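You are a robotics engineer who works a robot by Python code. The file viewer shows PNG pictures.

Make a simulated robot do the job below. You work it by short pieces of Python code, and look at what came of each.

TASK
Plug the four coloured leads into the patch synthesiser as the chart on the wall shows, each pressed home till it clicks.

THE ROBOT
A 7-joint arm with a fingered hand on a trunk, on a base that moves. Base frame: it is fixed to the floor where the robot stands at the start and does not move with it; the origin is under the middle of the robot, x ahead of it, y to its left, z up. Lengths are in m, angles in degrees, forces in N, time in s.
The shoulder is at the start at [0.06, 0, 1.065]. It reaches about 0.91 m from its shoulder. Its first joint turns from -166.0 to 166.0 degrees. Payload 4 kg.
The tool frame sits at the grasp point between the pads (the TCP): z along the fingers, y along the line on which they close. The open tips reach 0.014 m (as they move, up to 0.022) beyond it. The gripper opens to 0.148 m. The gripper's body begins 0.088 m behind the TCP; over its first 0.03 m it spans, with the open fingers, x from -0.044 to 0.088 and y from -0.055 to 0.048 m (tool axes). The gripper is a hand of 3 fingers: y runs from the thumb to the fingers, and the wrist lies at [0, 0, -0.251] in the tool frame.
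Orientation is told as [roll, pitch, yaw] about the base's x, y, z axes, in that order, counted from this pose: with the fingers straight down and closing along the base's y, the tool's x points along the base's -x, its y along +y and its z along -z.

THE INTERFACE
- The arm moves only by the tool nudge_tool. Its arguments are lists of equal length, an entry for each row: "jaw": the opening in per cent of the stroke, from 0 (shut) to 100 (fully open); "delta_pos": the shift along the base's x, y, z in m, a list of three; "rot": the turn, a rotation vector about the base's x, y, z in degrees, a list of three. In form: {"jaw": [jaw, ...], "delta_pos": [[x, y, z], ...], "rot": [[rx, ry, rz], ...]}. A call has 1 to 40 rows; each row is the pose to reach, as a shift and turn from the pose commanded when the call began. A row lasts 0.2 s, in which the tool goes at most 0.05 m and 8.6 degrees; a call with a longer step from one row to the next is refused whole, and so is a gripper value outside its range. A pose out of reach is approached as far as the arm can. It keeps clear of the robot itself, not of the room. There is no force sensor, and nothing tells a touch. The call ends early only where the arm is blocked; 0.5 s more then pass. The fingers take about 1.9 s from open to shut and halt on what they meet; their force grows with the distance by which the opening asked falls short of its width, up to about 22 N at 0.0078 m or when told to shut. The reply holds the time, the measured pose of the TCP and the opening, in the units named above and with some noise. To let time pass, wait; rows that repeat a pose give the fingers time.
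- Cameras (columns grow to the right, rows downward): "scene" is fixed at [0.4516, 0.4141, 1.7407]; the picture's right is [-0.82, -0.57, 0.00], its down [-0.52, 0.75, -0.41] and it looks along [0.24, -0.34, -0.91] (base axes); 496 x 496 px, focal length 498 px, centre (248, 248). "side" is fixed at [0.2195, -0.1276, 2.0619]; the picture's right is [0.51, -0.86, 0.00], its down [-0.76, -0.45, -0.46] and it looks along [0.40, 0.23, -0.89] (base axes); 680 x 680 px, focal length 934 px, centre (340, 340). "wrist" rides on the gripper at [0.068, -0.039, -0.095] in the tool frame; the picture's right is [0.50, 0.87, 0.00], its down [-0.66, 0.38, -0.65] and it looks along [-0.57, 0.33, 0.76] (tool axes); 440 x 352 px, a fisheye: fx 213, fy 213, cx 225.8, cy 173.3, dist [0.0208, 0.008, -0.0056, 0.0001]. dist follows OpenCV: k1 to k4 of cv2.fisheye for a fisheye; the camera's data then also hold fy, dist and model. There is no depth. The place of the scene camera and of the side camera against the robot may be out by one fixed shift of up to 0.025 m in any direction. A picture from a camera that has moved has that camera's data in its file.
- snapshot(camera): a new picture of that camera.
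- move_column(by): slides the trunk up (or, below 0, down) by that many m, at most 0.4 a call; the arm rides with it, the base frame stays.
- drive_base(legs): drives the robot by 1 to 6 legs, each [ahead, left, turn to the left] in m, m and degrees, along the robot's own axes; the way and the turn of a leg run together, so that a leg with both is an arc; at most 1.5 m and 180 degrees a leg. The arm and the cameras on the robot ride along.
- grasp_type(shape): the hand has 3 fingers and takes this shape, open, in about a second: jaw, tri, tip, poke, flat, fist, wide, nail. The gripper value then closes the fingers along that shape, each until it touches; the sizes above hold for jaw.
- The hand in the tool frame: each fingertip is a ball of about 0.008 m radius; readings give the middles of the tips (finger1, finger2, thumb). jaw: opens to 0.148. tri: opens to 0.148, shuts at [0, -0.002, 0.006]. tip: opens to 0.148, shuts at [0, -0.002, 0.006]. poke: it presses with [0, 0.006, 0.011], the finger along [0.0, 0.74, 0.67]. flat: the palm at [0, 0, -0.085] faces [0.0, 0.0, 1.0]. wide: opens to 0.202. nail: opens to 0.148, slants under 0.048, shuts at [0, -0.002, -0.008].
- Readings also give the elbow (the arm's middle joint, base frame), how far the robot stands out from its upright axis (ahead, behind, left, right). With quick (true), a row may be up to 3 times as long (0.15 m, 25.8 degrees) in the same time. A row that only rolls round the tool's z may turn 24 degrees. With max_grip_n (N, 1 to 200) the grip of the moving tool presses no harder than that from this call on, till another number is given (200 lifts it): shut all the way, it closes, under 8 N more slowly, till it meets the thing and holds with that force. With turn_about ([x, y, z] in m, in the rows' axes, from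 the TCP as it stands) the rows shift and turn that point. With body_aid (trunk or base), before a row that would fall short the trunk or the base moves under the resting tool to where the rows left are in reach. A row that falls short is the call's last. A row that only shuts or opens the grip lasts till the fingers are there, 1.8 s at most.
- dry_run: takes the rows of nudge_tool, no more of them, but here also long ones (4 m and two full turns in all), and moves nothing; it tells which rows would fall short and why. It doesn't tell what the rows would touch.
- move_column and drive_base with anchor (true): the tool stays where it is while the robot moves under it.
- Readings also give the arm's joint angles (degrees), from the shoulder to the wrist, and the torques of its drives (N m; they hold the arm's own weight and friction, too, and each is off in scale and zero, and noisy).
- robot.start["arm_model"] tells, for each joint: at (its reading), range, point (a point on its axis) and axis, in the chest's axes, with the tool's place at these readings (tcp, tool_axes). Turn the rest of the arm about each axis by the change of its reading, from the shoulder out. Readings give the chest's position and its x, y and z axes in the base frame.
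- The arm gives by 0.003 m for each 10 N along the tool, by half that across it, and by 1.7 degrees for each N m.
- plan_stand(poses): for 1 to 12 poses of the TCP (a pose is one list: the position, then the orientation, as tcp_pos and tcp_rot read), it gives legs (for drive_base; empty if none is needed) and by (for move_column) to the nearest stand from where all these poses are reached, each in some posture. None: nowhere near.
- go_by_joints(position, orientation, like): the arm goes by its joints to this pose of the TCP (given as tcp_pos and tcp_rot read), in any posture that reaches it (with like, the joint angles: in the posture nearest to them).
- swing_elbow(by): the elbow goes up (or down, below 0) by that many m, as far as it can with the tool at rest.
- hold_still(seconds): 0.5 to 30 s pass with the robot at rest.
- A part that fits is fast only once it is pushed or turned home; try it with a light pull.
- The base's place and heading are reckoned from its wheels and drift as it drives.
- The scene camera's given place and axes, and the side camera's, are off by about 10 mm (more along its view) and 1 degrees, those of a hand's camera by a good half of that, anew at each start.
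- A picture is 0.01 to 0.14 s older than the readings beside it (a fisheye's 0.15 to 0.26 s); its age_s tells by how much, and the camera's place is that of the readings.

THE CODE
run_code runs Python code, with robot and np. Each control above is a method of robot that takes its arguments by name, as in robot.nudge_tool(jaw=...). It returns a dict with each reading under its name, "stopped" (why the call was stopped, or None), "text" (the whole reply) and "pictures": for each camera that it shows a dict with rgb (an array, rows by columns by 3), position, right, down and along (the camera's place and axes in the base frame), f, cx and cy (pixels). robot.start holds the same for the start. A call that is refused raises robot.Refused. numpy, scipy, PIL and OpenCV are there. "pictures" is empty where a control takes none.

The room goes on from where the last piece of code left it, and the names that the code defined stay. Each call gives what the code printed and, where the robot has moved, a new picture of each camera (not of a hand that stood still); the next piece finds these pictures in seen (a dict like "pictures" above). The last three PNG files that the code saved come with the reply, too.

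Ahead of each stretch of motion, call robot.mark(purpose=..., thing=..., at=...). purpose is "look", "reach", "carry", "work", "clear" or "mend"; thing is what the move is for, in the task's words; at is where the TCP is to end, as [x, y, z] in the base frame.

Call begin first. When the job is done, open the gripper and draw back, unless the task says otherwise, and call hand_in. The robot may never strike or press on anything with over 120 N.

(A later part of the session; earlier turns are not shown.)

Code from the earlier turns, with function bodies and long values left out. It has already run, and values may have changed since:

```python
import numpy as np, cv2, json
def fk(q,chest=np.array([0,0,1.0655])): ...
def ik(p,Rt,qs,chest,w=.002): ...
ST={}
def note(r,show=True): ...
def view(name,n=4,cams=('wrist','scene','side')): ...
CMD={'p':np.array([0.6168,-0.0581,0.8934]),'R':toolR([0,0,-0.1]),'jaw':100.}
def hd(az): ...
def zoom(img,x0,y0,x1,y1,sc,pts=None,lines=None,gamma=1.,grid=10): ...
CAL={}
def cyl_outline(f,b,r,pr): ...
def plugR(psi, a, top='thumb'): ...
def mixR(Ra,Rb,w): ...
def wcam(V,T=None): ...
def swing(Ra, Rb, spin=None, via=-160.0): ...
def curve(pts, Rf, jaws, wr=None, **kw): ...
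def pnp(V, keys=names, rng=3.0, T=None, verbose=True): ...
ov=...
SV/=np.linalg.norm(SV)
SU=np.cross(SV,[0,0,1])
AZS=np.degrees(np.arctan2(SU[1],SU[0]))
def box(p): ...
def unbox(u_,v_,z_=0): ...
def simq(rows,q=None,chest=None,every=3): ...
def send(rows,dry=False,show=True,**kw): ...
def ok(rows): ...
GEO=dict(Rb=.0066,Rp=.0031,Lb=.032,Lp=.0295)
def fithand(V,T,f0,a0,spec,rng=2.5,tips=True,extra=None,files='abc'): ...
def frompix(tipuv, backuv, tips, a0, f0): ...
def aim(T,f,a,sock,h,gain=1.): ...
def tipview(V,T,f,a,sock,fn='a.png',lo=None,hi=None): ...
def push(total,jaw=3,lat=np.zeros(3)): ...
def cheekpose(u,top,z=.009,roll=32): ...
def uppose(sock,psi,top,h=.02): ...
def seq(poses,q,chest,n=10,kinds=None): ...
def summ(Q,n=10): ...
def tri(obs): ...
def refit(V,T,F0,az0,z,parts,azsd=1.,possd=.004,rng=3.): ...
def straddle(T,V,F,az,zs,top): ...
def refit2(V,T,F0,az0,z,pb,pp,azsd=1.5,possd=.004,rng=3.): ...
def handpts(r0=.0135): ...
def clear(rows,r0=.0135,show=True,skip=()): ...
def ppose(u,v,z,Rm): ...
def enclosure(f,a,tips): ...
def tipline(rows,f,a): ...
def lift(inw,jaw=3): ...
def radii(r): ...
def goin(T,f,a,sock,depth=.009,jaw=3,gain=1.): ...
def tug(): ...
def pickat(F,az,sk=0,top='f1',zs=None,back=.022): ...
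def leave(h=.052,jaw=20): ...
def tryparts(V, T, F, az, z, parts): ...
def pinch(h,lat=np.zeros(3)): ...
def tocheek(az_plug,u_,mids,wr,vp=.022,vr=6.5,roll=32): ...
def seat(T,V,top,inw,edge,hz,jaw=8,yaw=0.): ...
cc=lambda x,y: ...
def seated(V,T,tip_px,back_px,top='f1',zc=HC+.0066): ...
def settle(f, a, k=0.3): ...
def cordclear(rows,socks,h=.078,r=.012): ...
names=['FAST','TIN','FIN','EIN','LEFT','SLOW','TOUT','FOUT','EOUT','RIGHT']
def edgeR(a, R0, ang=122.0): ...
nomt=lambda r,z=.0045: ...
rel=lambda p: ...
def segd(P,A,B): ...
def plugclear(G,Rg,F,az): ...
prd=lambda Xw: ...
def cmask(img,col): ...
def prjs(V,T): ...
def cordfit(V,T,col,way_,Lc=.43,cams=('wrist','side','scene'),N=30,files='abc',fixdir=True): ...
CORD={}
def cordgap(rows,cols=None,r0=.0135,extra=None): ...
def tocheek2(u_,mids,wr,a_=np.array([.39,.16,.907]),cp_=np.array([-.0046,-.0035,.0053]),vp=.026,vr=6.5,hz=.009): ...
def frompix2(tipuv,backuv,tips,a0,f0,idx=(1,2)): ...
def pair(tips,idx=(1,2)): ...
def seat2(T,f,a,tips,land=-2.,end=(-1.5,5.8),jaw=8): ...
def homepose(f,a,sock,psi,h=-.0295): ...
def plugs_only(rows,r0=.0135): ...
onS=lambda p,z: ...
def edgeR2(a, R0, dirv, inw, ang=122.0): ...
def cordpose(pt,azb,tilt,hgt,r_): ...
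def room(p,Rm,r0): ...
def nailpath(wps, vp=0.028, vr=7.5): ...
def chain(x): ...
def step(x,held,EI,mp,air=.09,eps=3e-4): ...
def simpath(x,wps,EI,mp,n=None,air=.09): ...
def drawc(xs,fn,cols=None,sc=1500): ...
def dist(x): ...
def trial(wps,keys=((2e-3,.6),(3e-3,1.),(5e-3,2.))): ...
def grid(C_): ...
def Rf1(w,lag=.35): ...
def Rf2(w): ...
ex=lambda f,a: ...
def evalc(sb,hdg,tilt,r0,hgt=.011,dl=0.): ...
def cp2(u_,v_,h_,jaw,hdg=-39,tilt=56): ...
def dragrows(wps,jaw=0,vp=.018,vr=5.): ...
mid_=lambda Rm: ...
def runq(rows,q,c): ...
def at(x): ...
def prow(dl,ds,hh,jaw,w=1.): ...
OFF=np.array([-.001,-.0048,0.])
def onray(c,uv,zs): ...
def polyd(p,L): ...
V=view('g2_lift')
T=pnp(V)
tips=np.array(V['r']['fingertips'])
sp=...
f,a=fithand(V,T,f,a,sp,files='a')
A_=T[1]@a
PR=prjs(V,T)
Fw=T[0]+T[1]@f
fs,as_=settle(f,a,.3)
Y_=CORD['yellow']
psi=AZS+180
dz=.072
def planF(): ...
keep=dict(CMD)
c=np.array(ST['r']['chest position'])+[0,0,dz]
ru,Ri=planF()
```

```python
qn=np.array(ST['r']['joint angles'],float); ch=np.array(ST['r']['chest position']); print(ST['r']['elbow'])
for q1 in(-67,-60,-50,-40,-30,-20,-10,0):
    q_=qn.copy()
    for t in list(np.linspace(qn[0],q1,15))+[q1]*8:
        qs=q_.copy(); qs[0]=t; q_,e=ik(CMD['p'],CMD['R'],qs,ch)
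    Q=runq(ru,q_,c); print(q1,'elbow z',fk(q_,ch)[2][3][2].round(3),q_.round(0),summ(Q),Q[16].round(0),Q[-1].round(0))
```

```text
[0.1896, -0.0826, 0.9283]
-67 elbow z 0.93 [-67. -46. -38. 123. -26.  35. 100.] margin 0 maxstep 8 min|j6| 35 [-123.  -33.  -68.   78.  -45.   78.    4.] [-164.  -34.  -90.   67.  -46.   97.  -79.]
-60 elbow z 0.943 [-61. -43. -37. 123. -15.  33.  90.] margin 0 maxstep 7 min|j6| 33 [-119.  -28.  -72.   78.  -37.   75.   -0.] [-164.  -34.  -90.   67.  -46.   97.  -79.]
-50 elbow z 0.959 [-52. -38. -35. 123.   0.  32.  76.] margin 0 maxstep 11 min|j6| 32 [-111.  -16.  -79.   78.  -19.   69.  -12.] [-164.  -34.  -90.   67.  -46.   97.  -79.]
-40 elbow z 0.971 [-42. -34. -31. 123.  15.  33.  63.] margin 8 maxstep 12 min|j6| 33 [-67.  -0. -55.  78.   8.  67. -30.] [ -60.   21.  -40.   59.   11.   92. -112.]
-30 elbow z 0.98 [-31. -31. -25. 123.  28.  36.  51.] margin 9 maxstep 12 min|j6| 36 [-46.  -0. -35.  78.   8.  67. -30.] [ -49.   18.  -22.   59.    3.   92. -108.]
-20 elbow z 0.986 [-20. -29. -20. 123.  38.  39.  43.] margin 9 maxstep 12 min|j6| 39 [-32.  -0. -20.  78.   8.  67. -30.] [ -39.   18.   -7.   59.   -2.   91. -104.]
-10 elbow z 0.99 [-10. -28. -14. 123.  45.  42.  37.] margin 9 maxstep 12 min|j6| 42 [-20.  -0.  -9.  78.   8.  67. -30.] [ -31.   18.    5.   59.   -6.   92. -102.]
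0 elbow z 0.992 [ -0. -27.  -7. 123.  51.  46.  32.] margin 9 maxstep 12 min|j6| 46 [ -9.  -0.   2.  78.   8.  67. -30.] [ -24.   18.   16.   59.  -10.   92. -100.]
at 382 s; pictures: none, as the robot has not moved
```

```python
r=note(robot.swing_elbow(by=.06),False); print(r['joint angles'],(np.array(r['tcp_pos'])-CMD['p'])*1000,radii(r))
c0=r['chest position'][2]
r=note(robot.move_column(by=dz),False); CMD['p']=CMD['p']+[0,0,dz]; print(r['chest position'][2]-c0,(np.array(r['tcp_pos'])-CMD['p'])*1000,radii(r),r['fingertips'])
V=view('g2_high'); T=pnp(V); tips=np.array(r['fingertips'])
f1_,a1_=fithand(V,T,f,a,sp,files='a'); enclosure(f1_,a1_,tips)
zoom(V['scene']['f32'],120,240,290,400,5,grid=20).save('b.png')
ru,Ri=planF(); simq(ru); print(ok(ru))
```

```text
[-47.1, -36.9, -32.4, 122.7, 6.8, 33.0, 70.1] [-2.836  -1.3582  1.5454] [0.0105 0.012  0.0139]
0.06769999999999998 [-3.136  -1.4582  0.8454] [0.0105 0.012  0.0139] [[0.0096, 0.0042, 0.0051], [-0.0083, 0.0086, 0.0052], [0.0011, -0.0139, 0.0059]]
pnp ['FAST', 'FOUT', 'RIGHT'] shift mm [-0.1 -3.2  0.5] deg [0.09 0.   0.16] cost 2.1
f [0.0057 0.003  0.0325] a [0.2653 0.1639 0.9501] theta 18.2 tip [0.0135 0.0079 0.0605] cost 17.4 tip dist [0.0123 0.0121 0.0126] axial [-0.0248 -0.0287 -0.0293]
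gaps between the tips, round the barrel [ 95. 162. 103.]
1 [-47. -36. -32. 121.   7.  34.  68.] 0.0
4 [-52. -31. -35. 114.  -0.  39.  56.] 0.0
7 [-59. -26. -39. 105.  -6.  46.  40.] 0.0
10 [-68. -21. -46.  96.  -9.  53.  22.] 0.0
13 [-79. -13. -58.  87.  -6.  60.  -0.] 0.0
16 [-82.   0. -71.  77.   9.  68. -30.] 0.0
19 [-69.  11. -66.  68.  19.  78. -55.] 0.0
22 [-58.  19. -60.  56.  24.  88. -75.] 0.0
25 [-49.  27. -54.  42.  27.  99. -92.] 0.0
28 [ -47.   31.  -49.   31.   27.  108. -107.] 0.0
31 [ -63.   24.  -50.   54.   17.   96. -115.] 0.0
32 [ -65.   23.  -50.   57.   16.   94. -115.] 0.0
every row is in reach
True
at 385 s; pictures: scene, wrist, side, a.png, b.png
```

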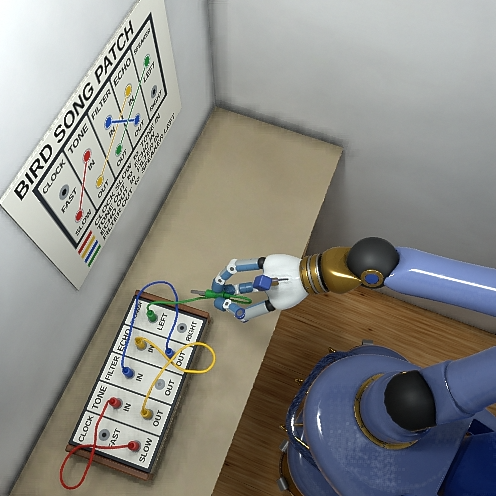

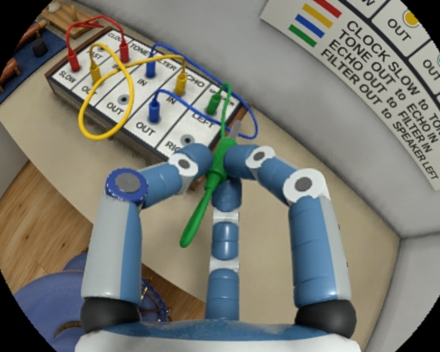

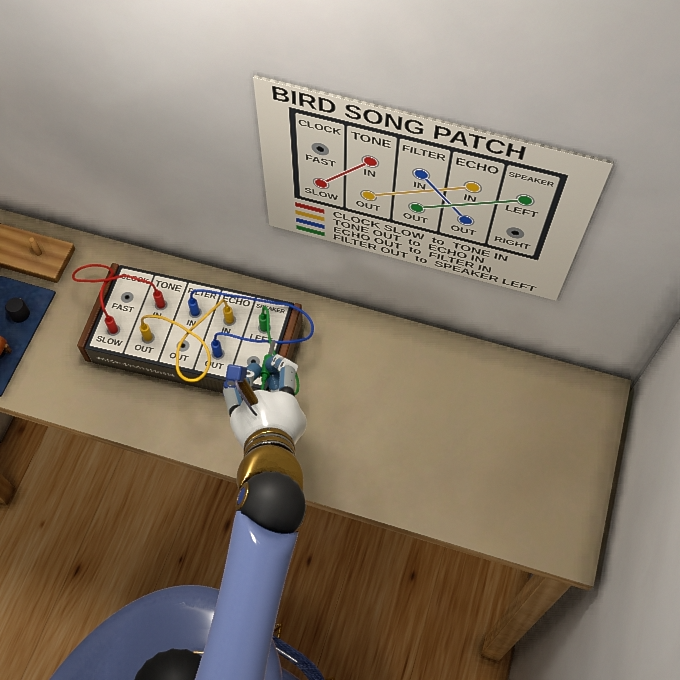

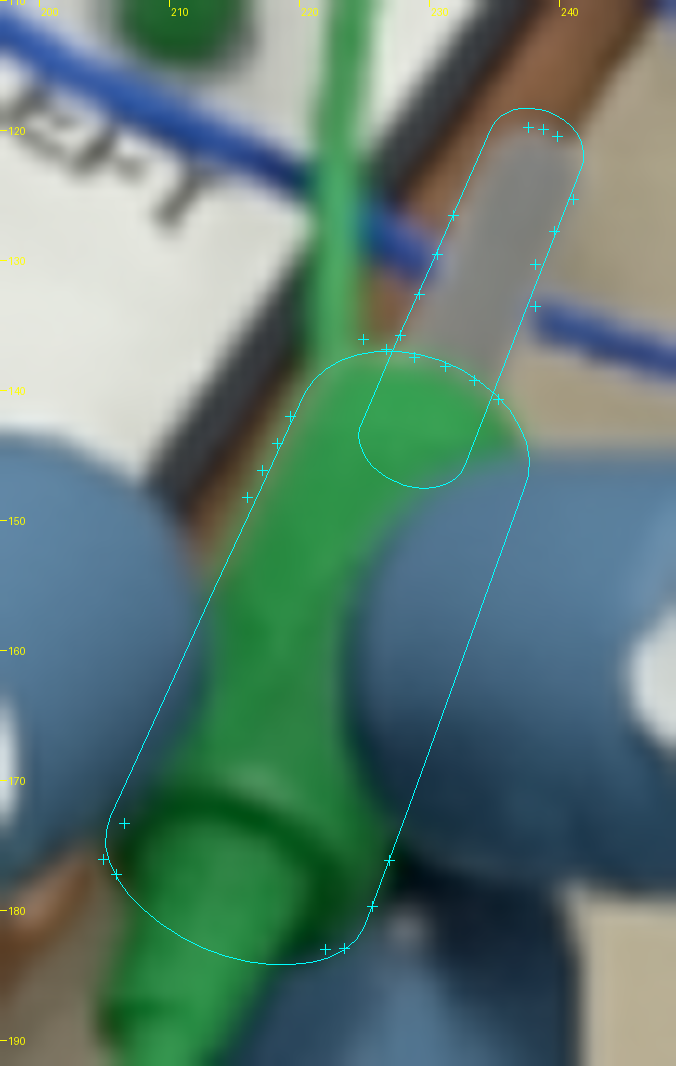

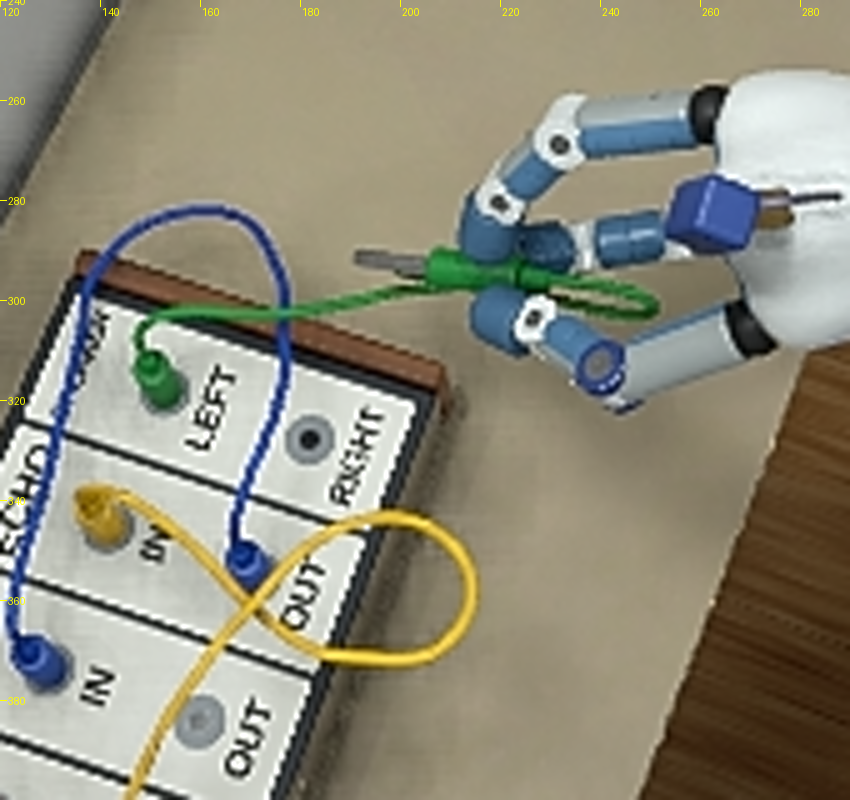

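```python
r=send(ru); print(radii(r))
V=view('g2_over'); zoom(V['wrist']['f32'],130,50,330,240,5,gamma=.8).save('a.png'); zoom(V['scene']['f32'],70,250,260,450,5,grid=20).save('b.png'); zoom(V['side']['f32'],110,240,330,420,5,grid=20).save('c.png')
```

```text
t 391.7 err mm [-2.1 -0.8  2.1] deg [ 0.4 -0.1  0.1] w 0.0093 tips [[8.6, 5.0, 4.2], [-7.9, 9.8, 6.2], [1.1, -13.9, 5.9]] 
  q [-68.4, 23.4, -55.8, 59.0, 18.9, 93.3, -116.4] tau [0.54, -11.31, -2.38, -5.89, -0.06, -0.17, 0.08]
[0.0099 0.0126 0.0139]
at 392 s; pictures: scene, wrist, side, a.png, b.png, c.png
```

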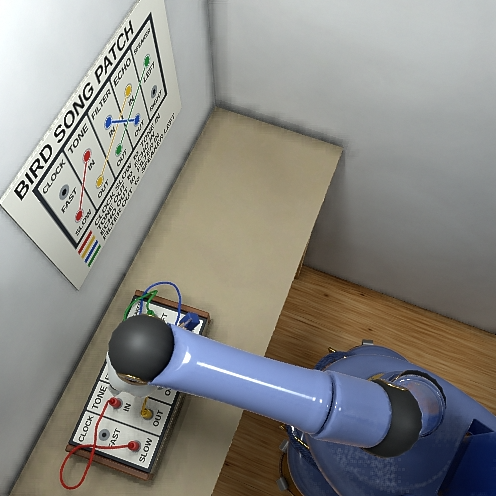

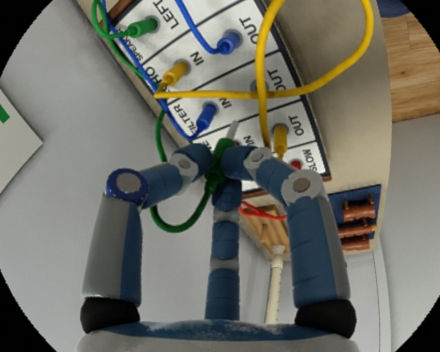

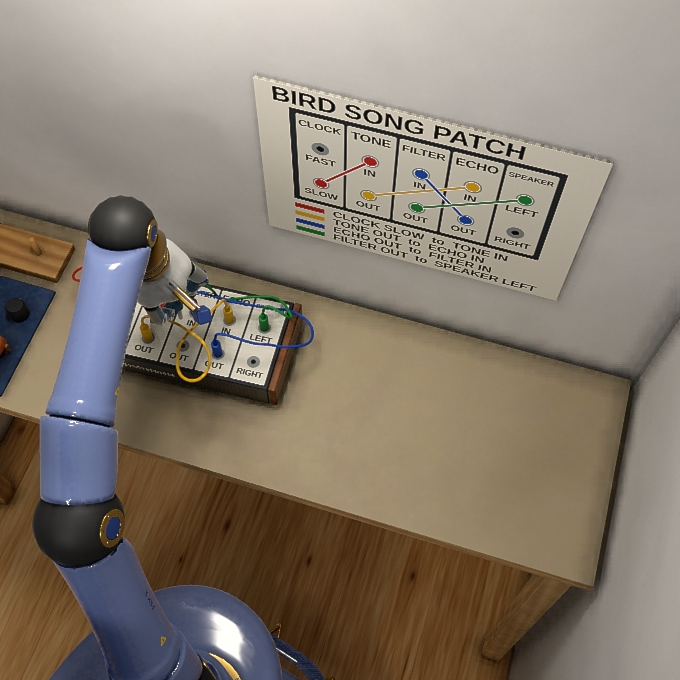

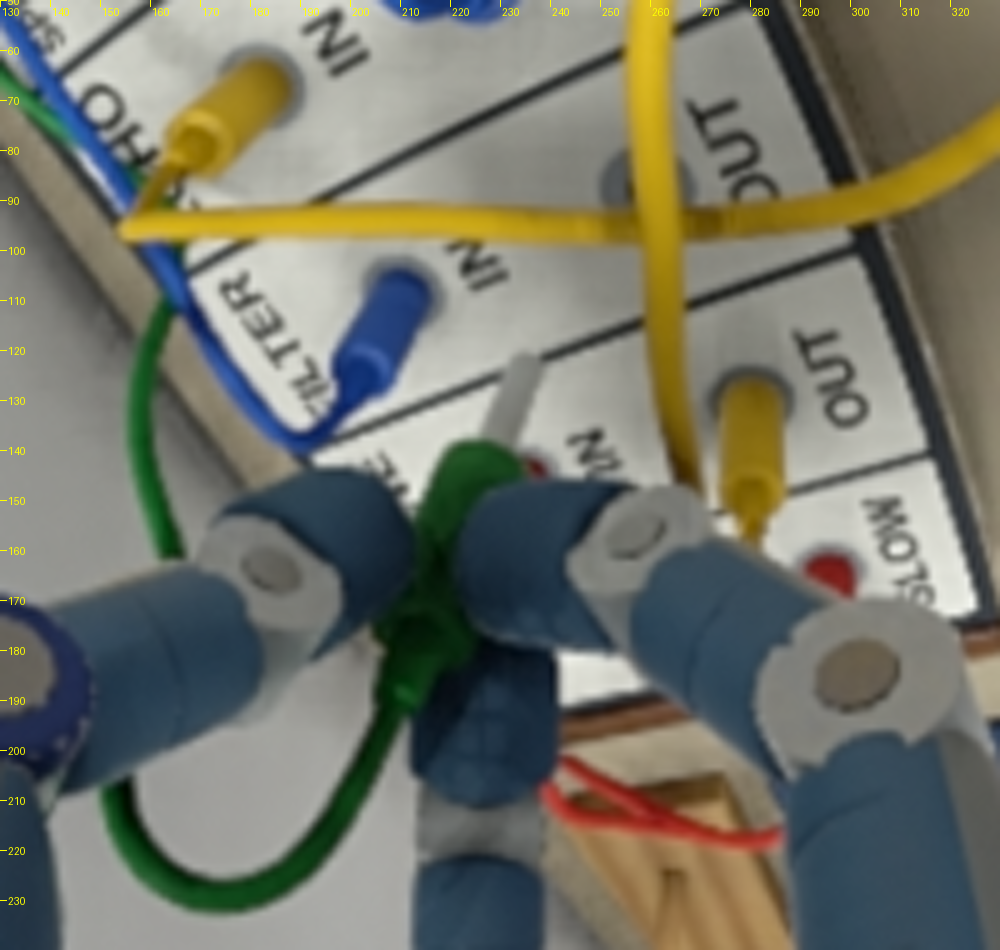

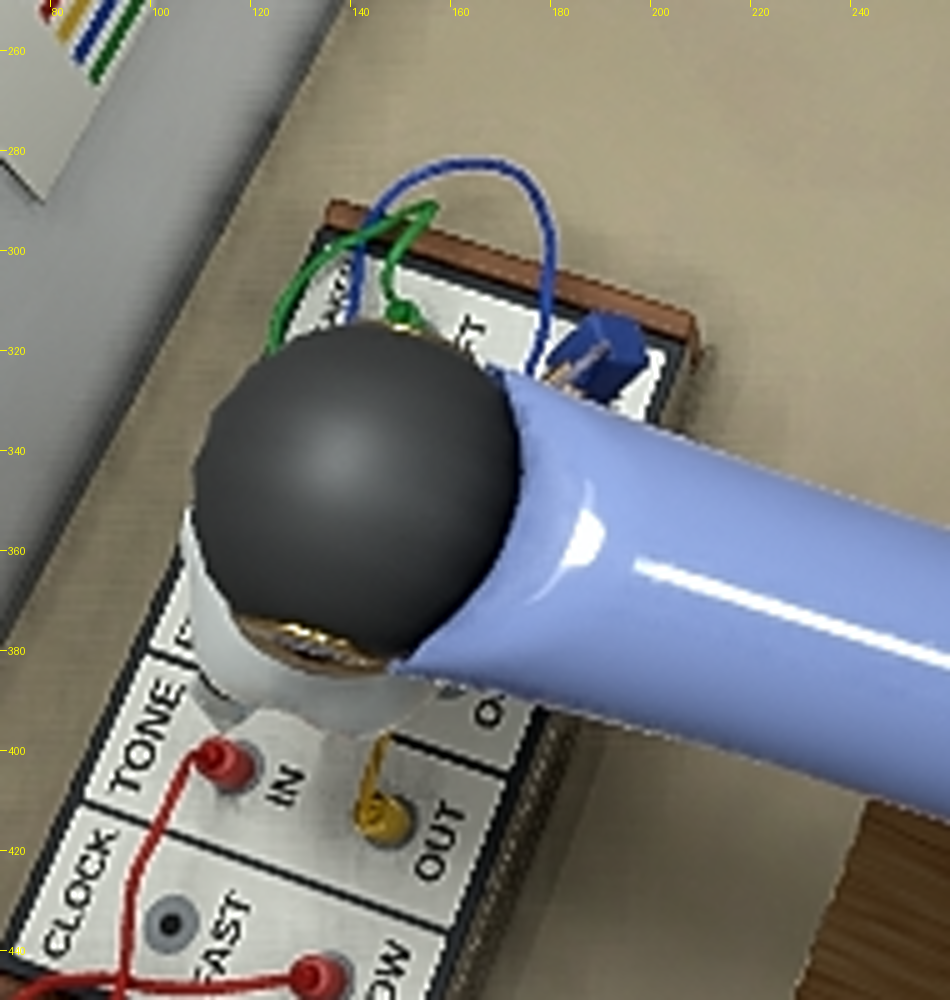

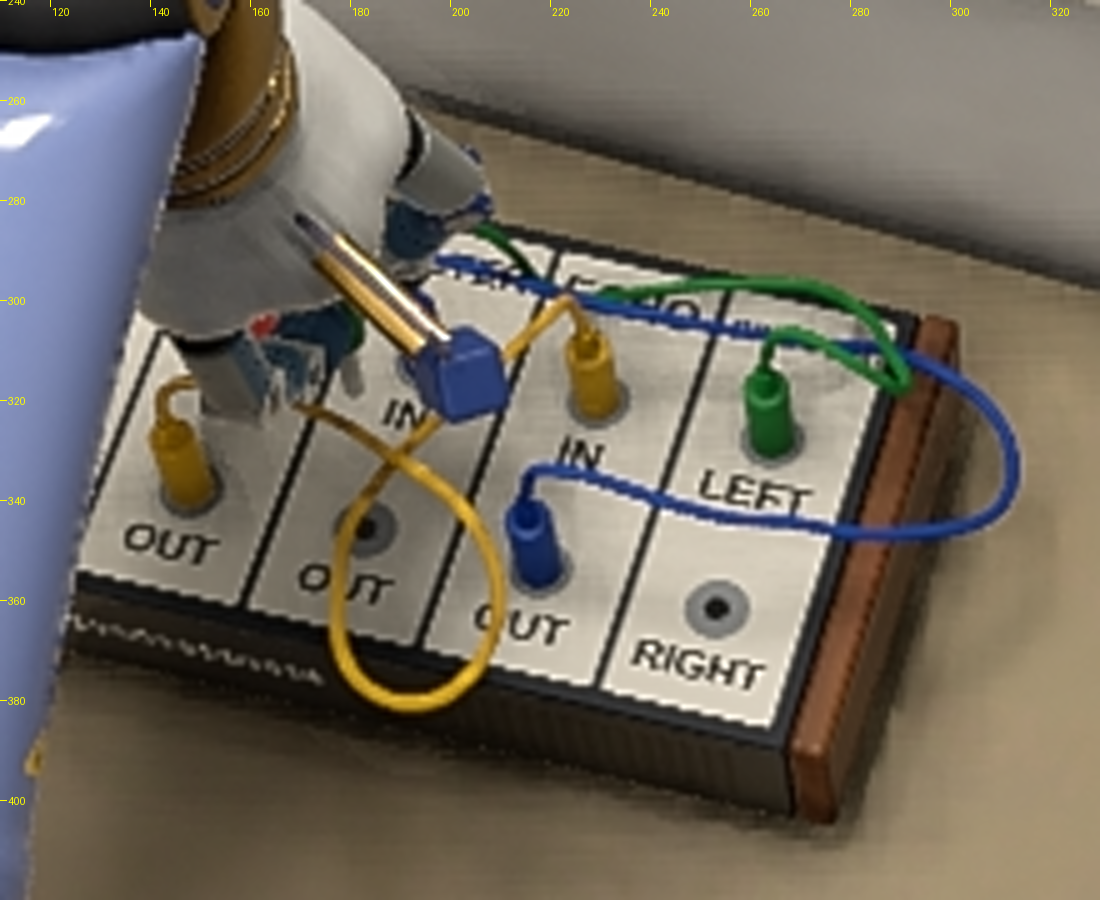

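```python
T=pnp(V); print('T-CMD',(T[0]-CMD['p'])*1000)
tips=np.array(V['r']['fingertips'])
f0,a0=frompix(np.array([235.5,123.5]),np.array([214,178]),tips,as_,fs); print(f0,a0)
sp={'wrist':([('side','Rb',-1,-.009,-.002,4),('side','Rb',-1,-.032,-.03,1),('front',[-45,-30,-15,0,15,30]),('back',[-110,-125,110,125])],[('side','Rp',1,.011,.026,5),('side','Rp',-1,.009,.024,5),('tip',)])}
f,a=fithand(V,T,f0,a0,sp,files='a'); enclosure(f,a,tips)
tipw=T[0]+T[1]@(f+.0295*a); print(box(tipw),T[1]@a)
pr=wcam(V,T); zoom(V['wrist']['f32'],160,20,320,190,6,gamma=.8,lines=[pr(np.array([CAL['X'][k]+.0095*hd(t) for t in range(0,361,15)])) for k in names]).save('b.png')
PR=prjs(V,T); Fw=T[0]+T[1]@f; A_=T[1]@a
zoom(V['side']['f32'],155,285,215,360,13,gamma=.7,lines=[cyl_outline(Fw,Fw-.032*A_,.0066,PR['side']),cyl_outline(Fw+.0295*A_,Fw,.0031,PR['side'])]).save('c.png')
```

```text
pnp ['FIN', 'EIN', 'LEFT', 'TOUT', 'EOUT'] shift mm [-0.4 -2.1 -0. ] deg [-0.01  0.03 -0.06] cost 2.6
T-CMD [-1.8553 -3.0881  1.3056]
[0.0039 0.0025 0.0326] [0.2297 0.1554 0.9608]
f [0.004  0.0024 0.0331] a [0.2516 0.1407 0.9576] theta 16.8 tip [0.0115 0.0066 0.0614] cost 17.0 tip dist [0.0134 0.0123 0.013 ] axial [-0.0262 -0.0278 -0.0291]
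gaps between the tips, round the barrel [176. 100.  84.]
[-0.0101  0.002   0.0492] [-0.0587 -0.0278 -0.9979]
at 392 s; pictures: a.png, b.png, c.png
```

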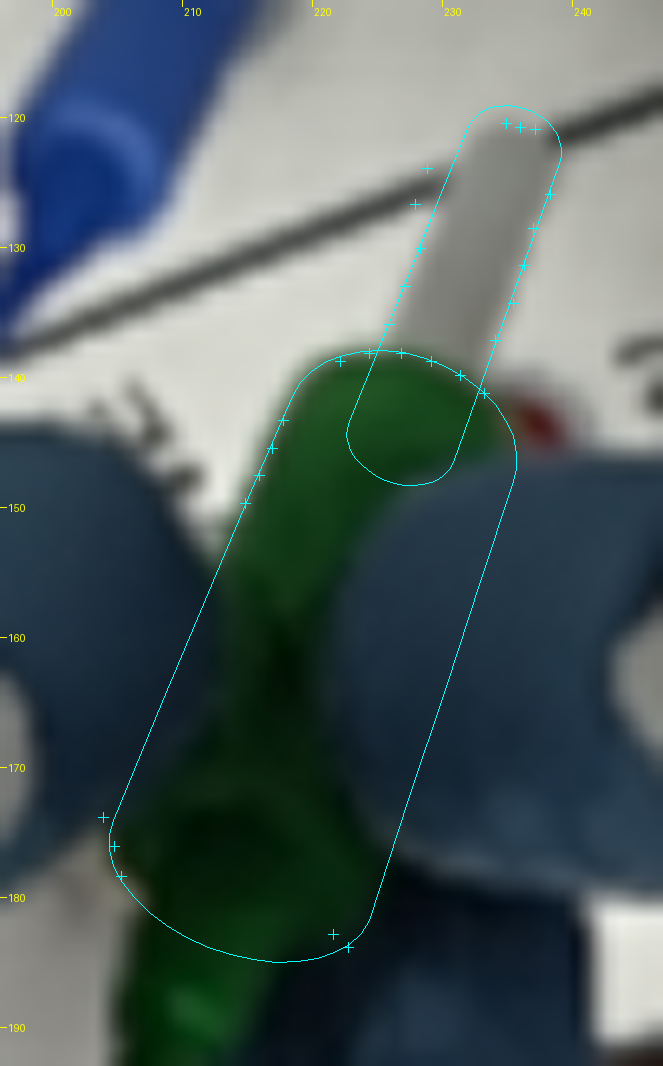

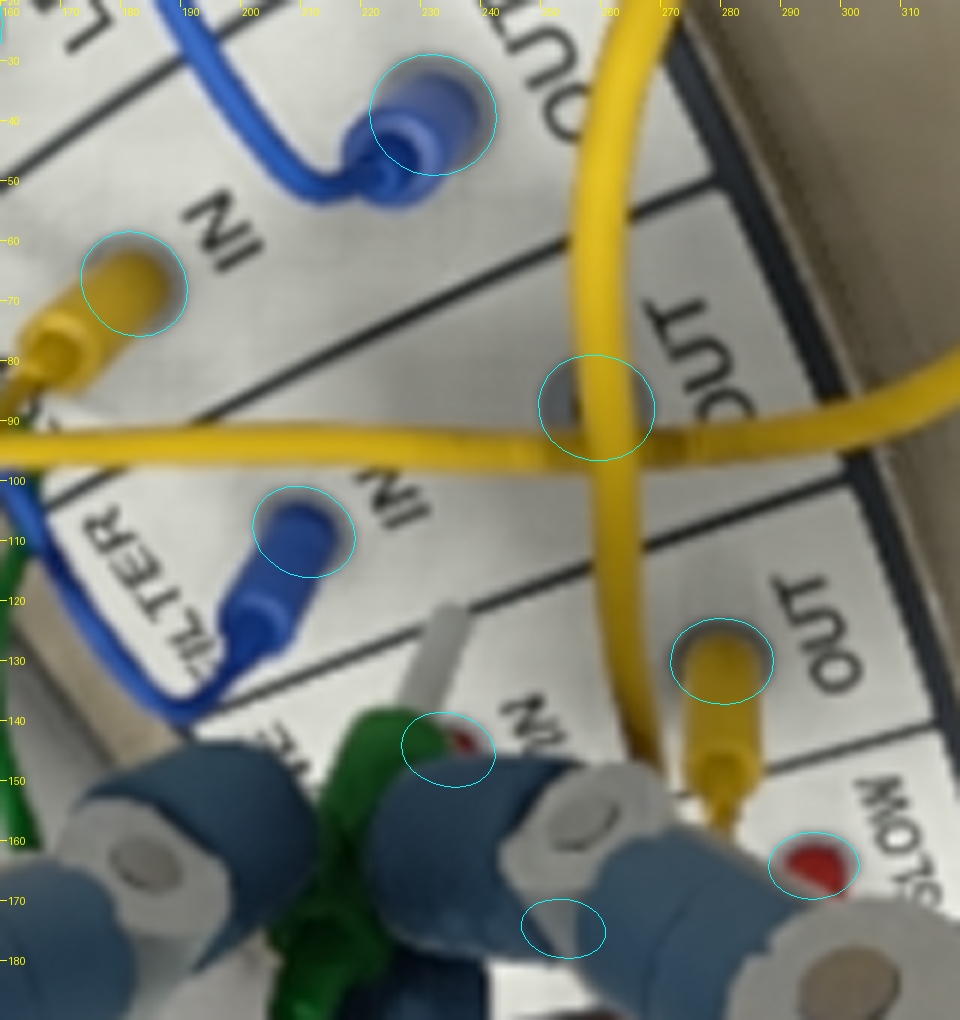

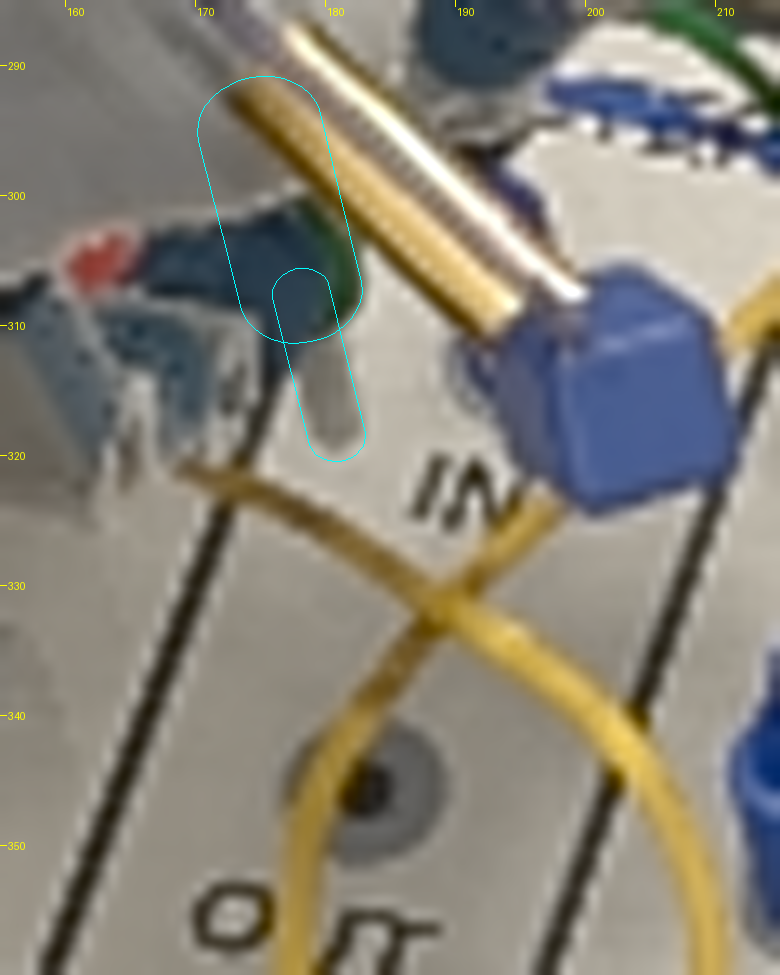

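```python
f_=(f+f0)/2+np.array([-.0002,-.0002,0]); a_=a+a0; a_/=np.linalg.norm(a_)
p1,R1=aim(T,f_,a_,'FOUT',.004); p0,R0=CMD['p'].copy(),CMD['R']; tip=f_+GEO['Lp']*a_
t0,t1=p0+R0@tip,p1+R1@tip; rows=[]
for w,wz,wr in[(.08,.22,.3),(.35,.55,.7),(.82,.84,1),(1,1,1)]:
    Rm=mixR(R0,R1,wr); t=t0+(t1-t0)*np.array([w,w,wz]); rows.append((t-Rm@tip,Rm,3))
clear(rows); print(plugs_only(rows))
r=send(rows); print(radii(r))
V=view('g2_aim'); T=pnp(V); print('T-CMD',(T[0]-CMD['p'])*1000)
pr=wcam(V,T); zoom(V['wrist']['f32'],160,50,320,210,6,gamma=.7,lines=[pr(np.array([CAL['X'][k]+.0095*hd(t) for t in range(0,361,15)])) for k in names]).save('b.png'); zoom(V['side']['f32'],110,240,330,420,5,grid=20).save('c.png')
```

```text
1:FIN/f20 57 | 2:FIN/f20 48 | 3:EOUT/th0 37 | 4:EOUT/th0 30
{'TIN': 50, 'SLOW': 72, 'EOUT': 28, 'FIN': 45, 'EIN': 49, 'TOUT': 29, 'LEFT': 83}
t 393.0 err mm [-1.9 -0.5  0.7] deg [0.1 0.1 0.1] w 0.0087 tips [[9.3, 3.8, 4.3], [-7.9, 9.8, 6.2], [-0.6, -13.2, 6.6]] 
  q [-84.3, 13.4, -60.0, 80.5, 8.5, 76.9, -111.2] tau [0.57, -7.71, -1.32, -6.57, -0.01, -0.2, 0.01]
[0.01   0.0126 0.0132]
pnp ['FIN', 'FOUT', 'EOUT'] shift mm [ 1.  -2.3  0.6] deg [ 0.02 -0.04  0.16] cost 0.9
T-CMD [-0.6609 -3.6797  0.0683]
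at 393 s; pictures: scene, wrist, side, b.png, c.png
```

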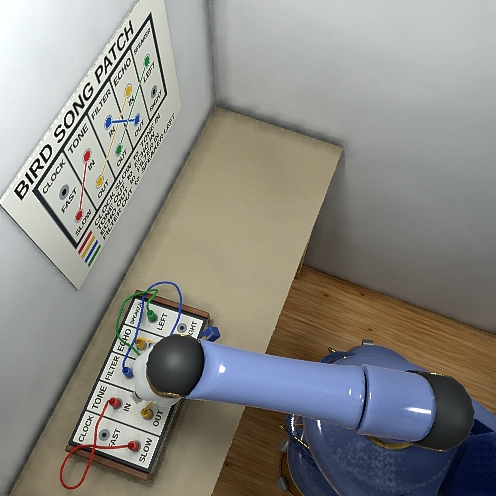

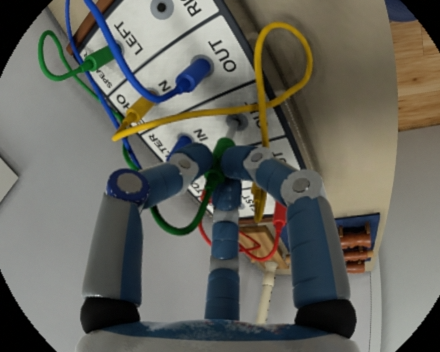

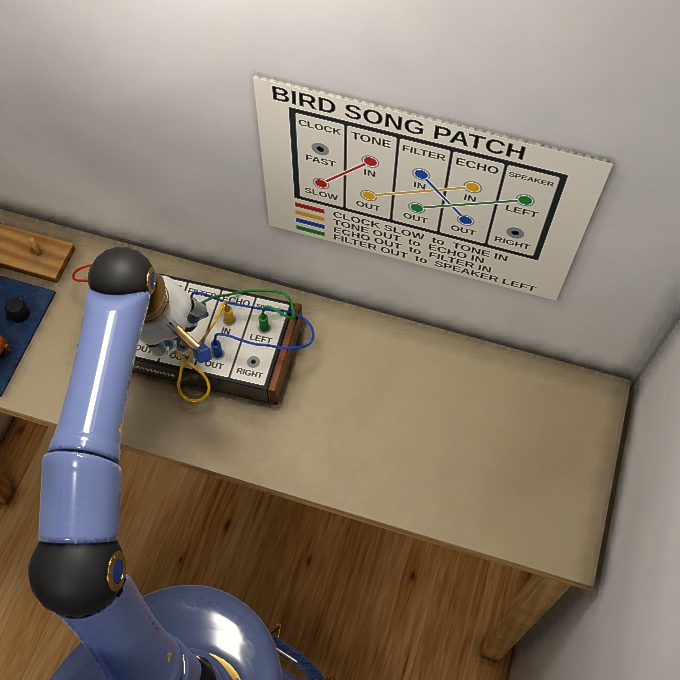

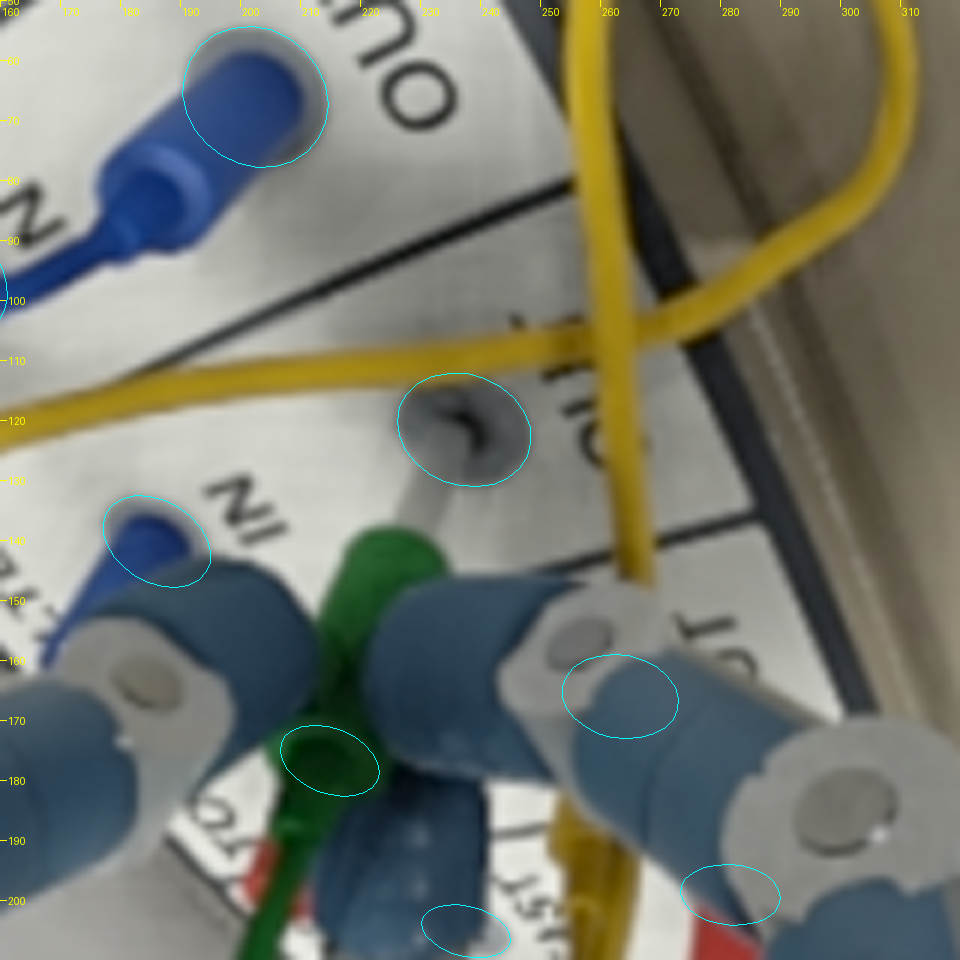

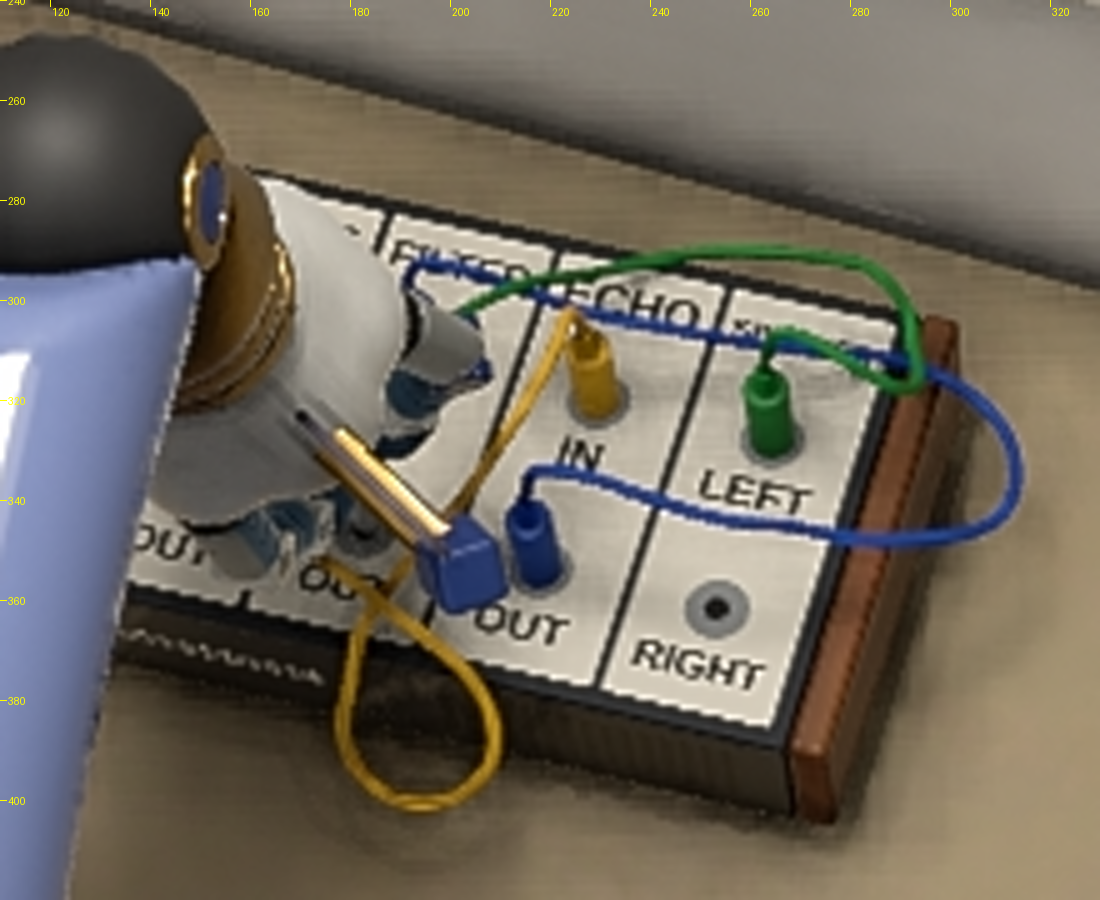

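```python
tips=np.array(V['r']['fingertips'])
f0,a0=frompix(np.array([235.3,123.8]),np.array([213.5,178]),tips,a_,f_); print(f0,a0)
sp2={'wrist':(sp['wrist'][0],[('side','Rp',1,.009,.017,3),('side','Rp',-1,.009,.017,3),('tip',)])}
f,a=fithand(V,T,f_,a_,sp2,files='b',rng=1.8); enclosure(f,a,tips); tipview(V,T,f,a,'FOUT'); tipview(V,T,f0,a0,'FOUT',fn='c.png')
```

```text
[0.0037 0.0026 0.0326] [0.2264 0.154  0.9618]
f [0.0032 0.0027 0.0347] a [0.2574 0.142  0.9558] theta 17.1 tip [0.0108 0.0069 0.0629] cost 6.9 tip dist [0.0147 0.0119 0.0123] axial [-0.0274 -0.0291 -0.0301]
gaps between the tips, round the barrel [ 86. 181.  93.]
tip vs socket mm [ 1.1 -0.9  1. ] axis [-0.01  -0.021 -1.   ]
tip vs socket mm [ 0.9 -0.4  3. ] axis [ 0.003  0.01  -1.   ]
at 393 s; pictures: b.png, a.png, c.png
```

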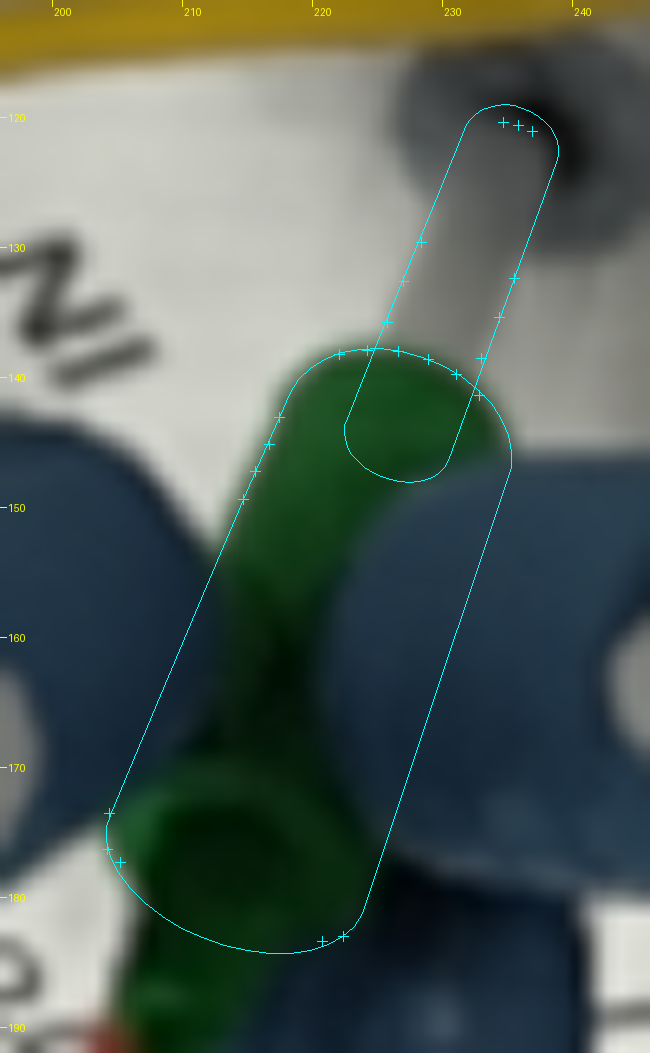

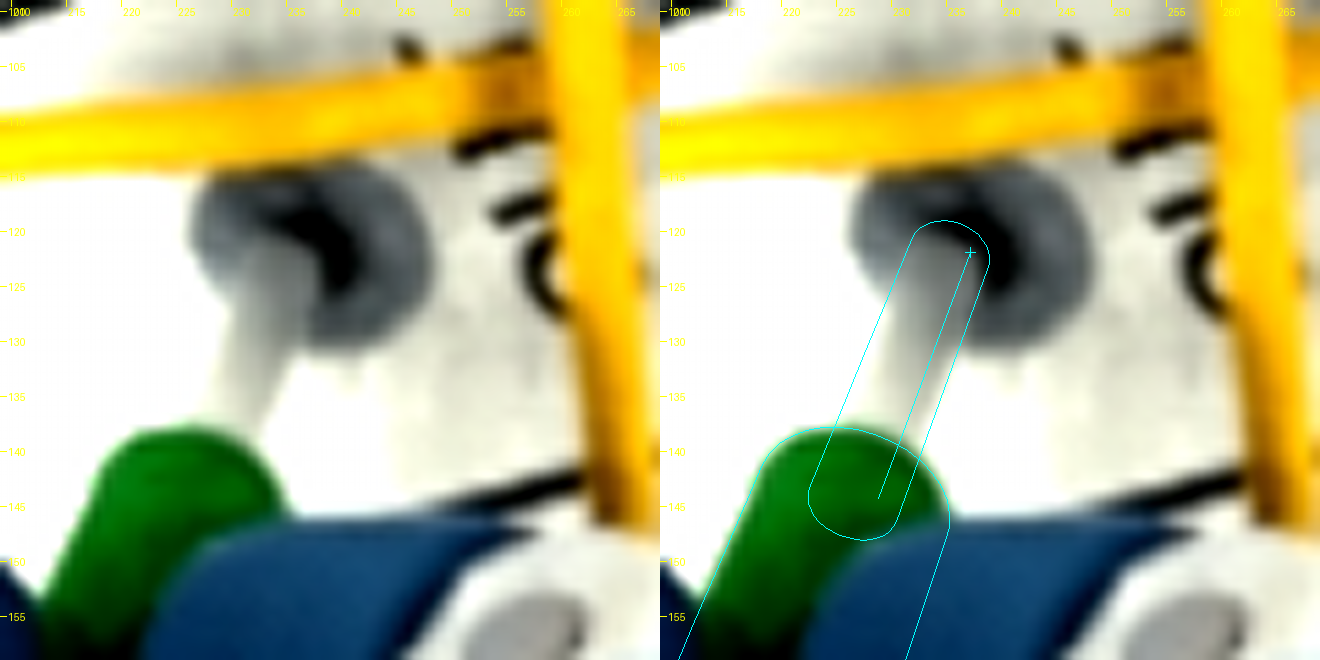

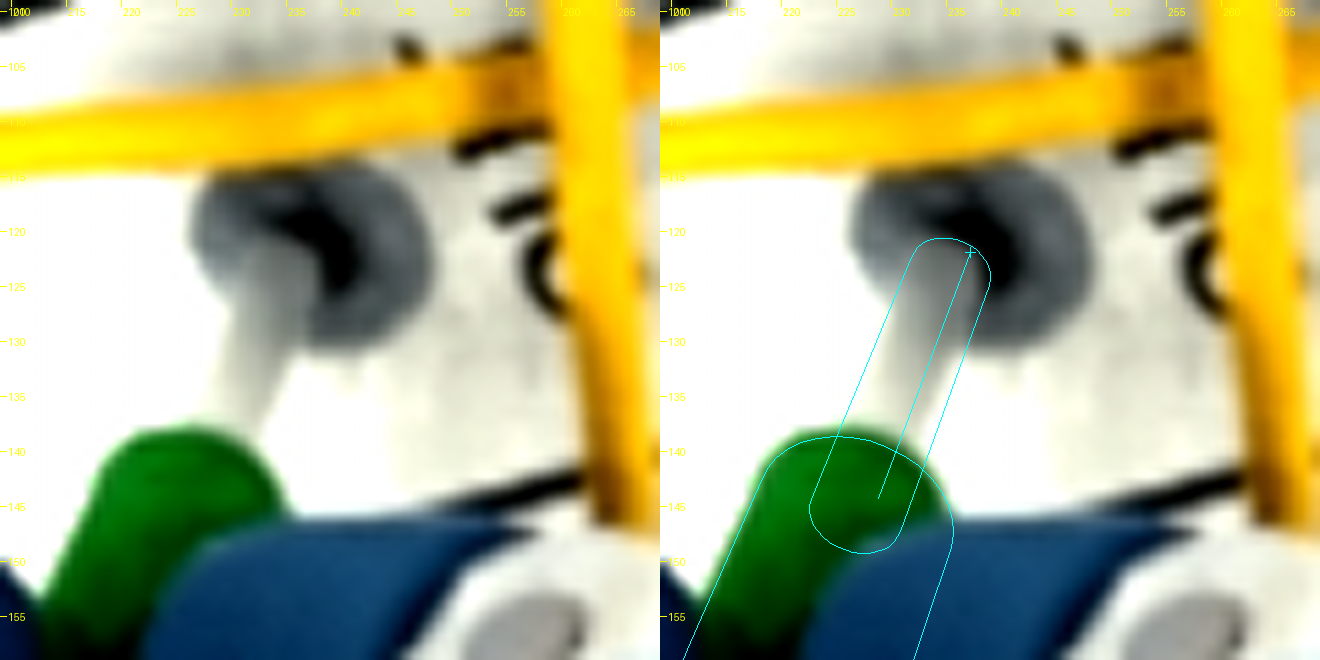

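```python
f_=(f+f0)/2; a_=a+a0; a_/=np.linalg.norm(a_)
dpx=T[1].T@(.0003*SU-.0001*SV); f_=f_+dpx
robot.mark(purpose='work',thing='green lead',at=[float(v) for v in CMD['p']-[0,0,.037]])
r=goin(T,f_,a_,'FOUT',depth=.010,gain=.6); print(radii(r))
V=view('g2_in',cams=('wrist',)); T=pnp(V); print('T-CMD',(T[0]-CMD['p'])*1000); tipview(V,T,f_,a_,'FOUT'); zoom(V['wrist']['f32'],170,90,300,220,6,gamma=.7).save('b.png')
```

```text
t 394.3 err mm [-0.9 -0.2  1.2] deg [-0.1  0.3  0.1] w 0.0088 tips [[9.3, 3.8, 4.3], [-7.9, 9.8, 6.2], [-0.5, -14.2, 5.9]] 
  q [-85.1, 12.8, -59.7, 82.9, 7.7, 74.8, -110.5] tau [-0.23, -8.36, -1.5, -6.15, -0.22, -0.26, 0.08]
[0.01   0.0126 0.0142]
pnp ['LEFT', 'FOUT', 'EOUT', 'RIGHT'] shift mm [ 1.  -2.9  1.7] deg [-0.06 -0.   -0.08] cost 2.7
T-CMD [-0.6328 -3.4026  1.7365]
tip vs socket mm [-0.2 -0.1 -8.4] axis [-0.004 -0.009 -1.   ]
at 394 s; pictures: scene, wrist, side, a.png, b.png
```

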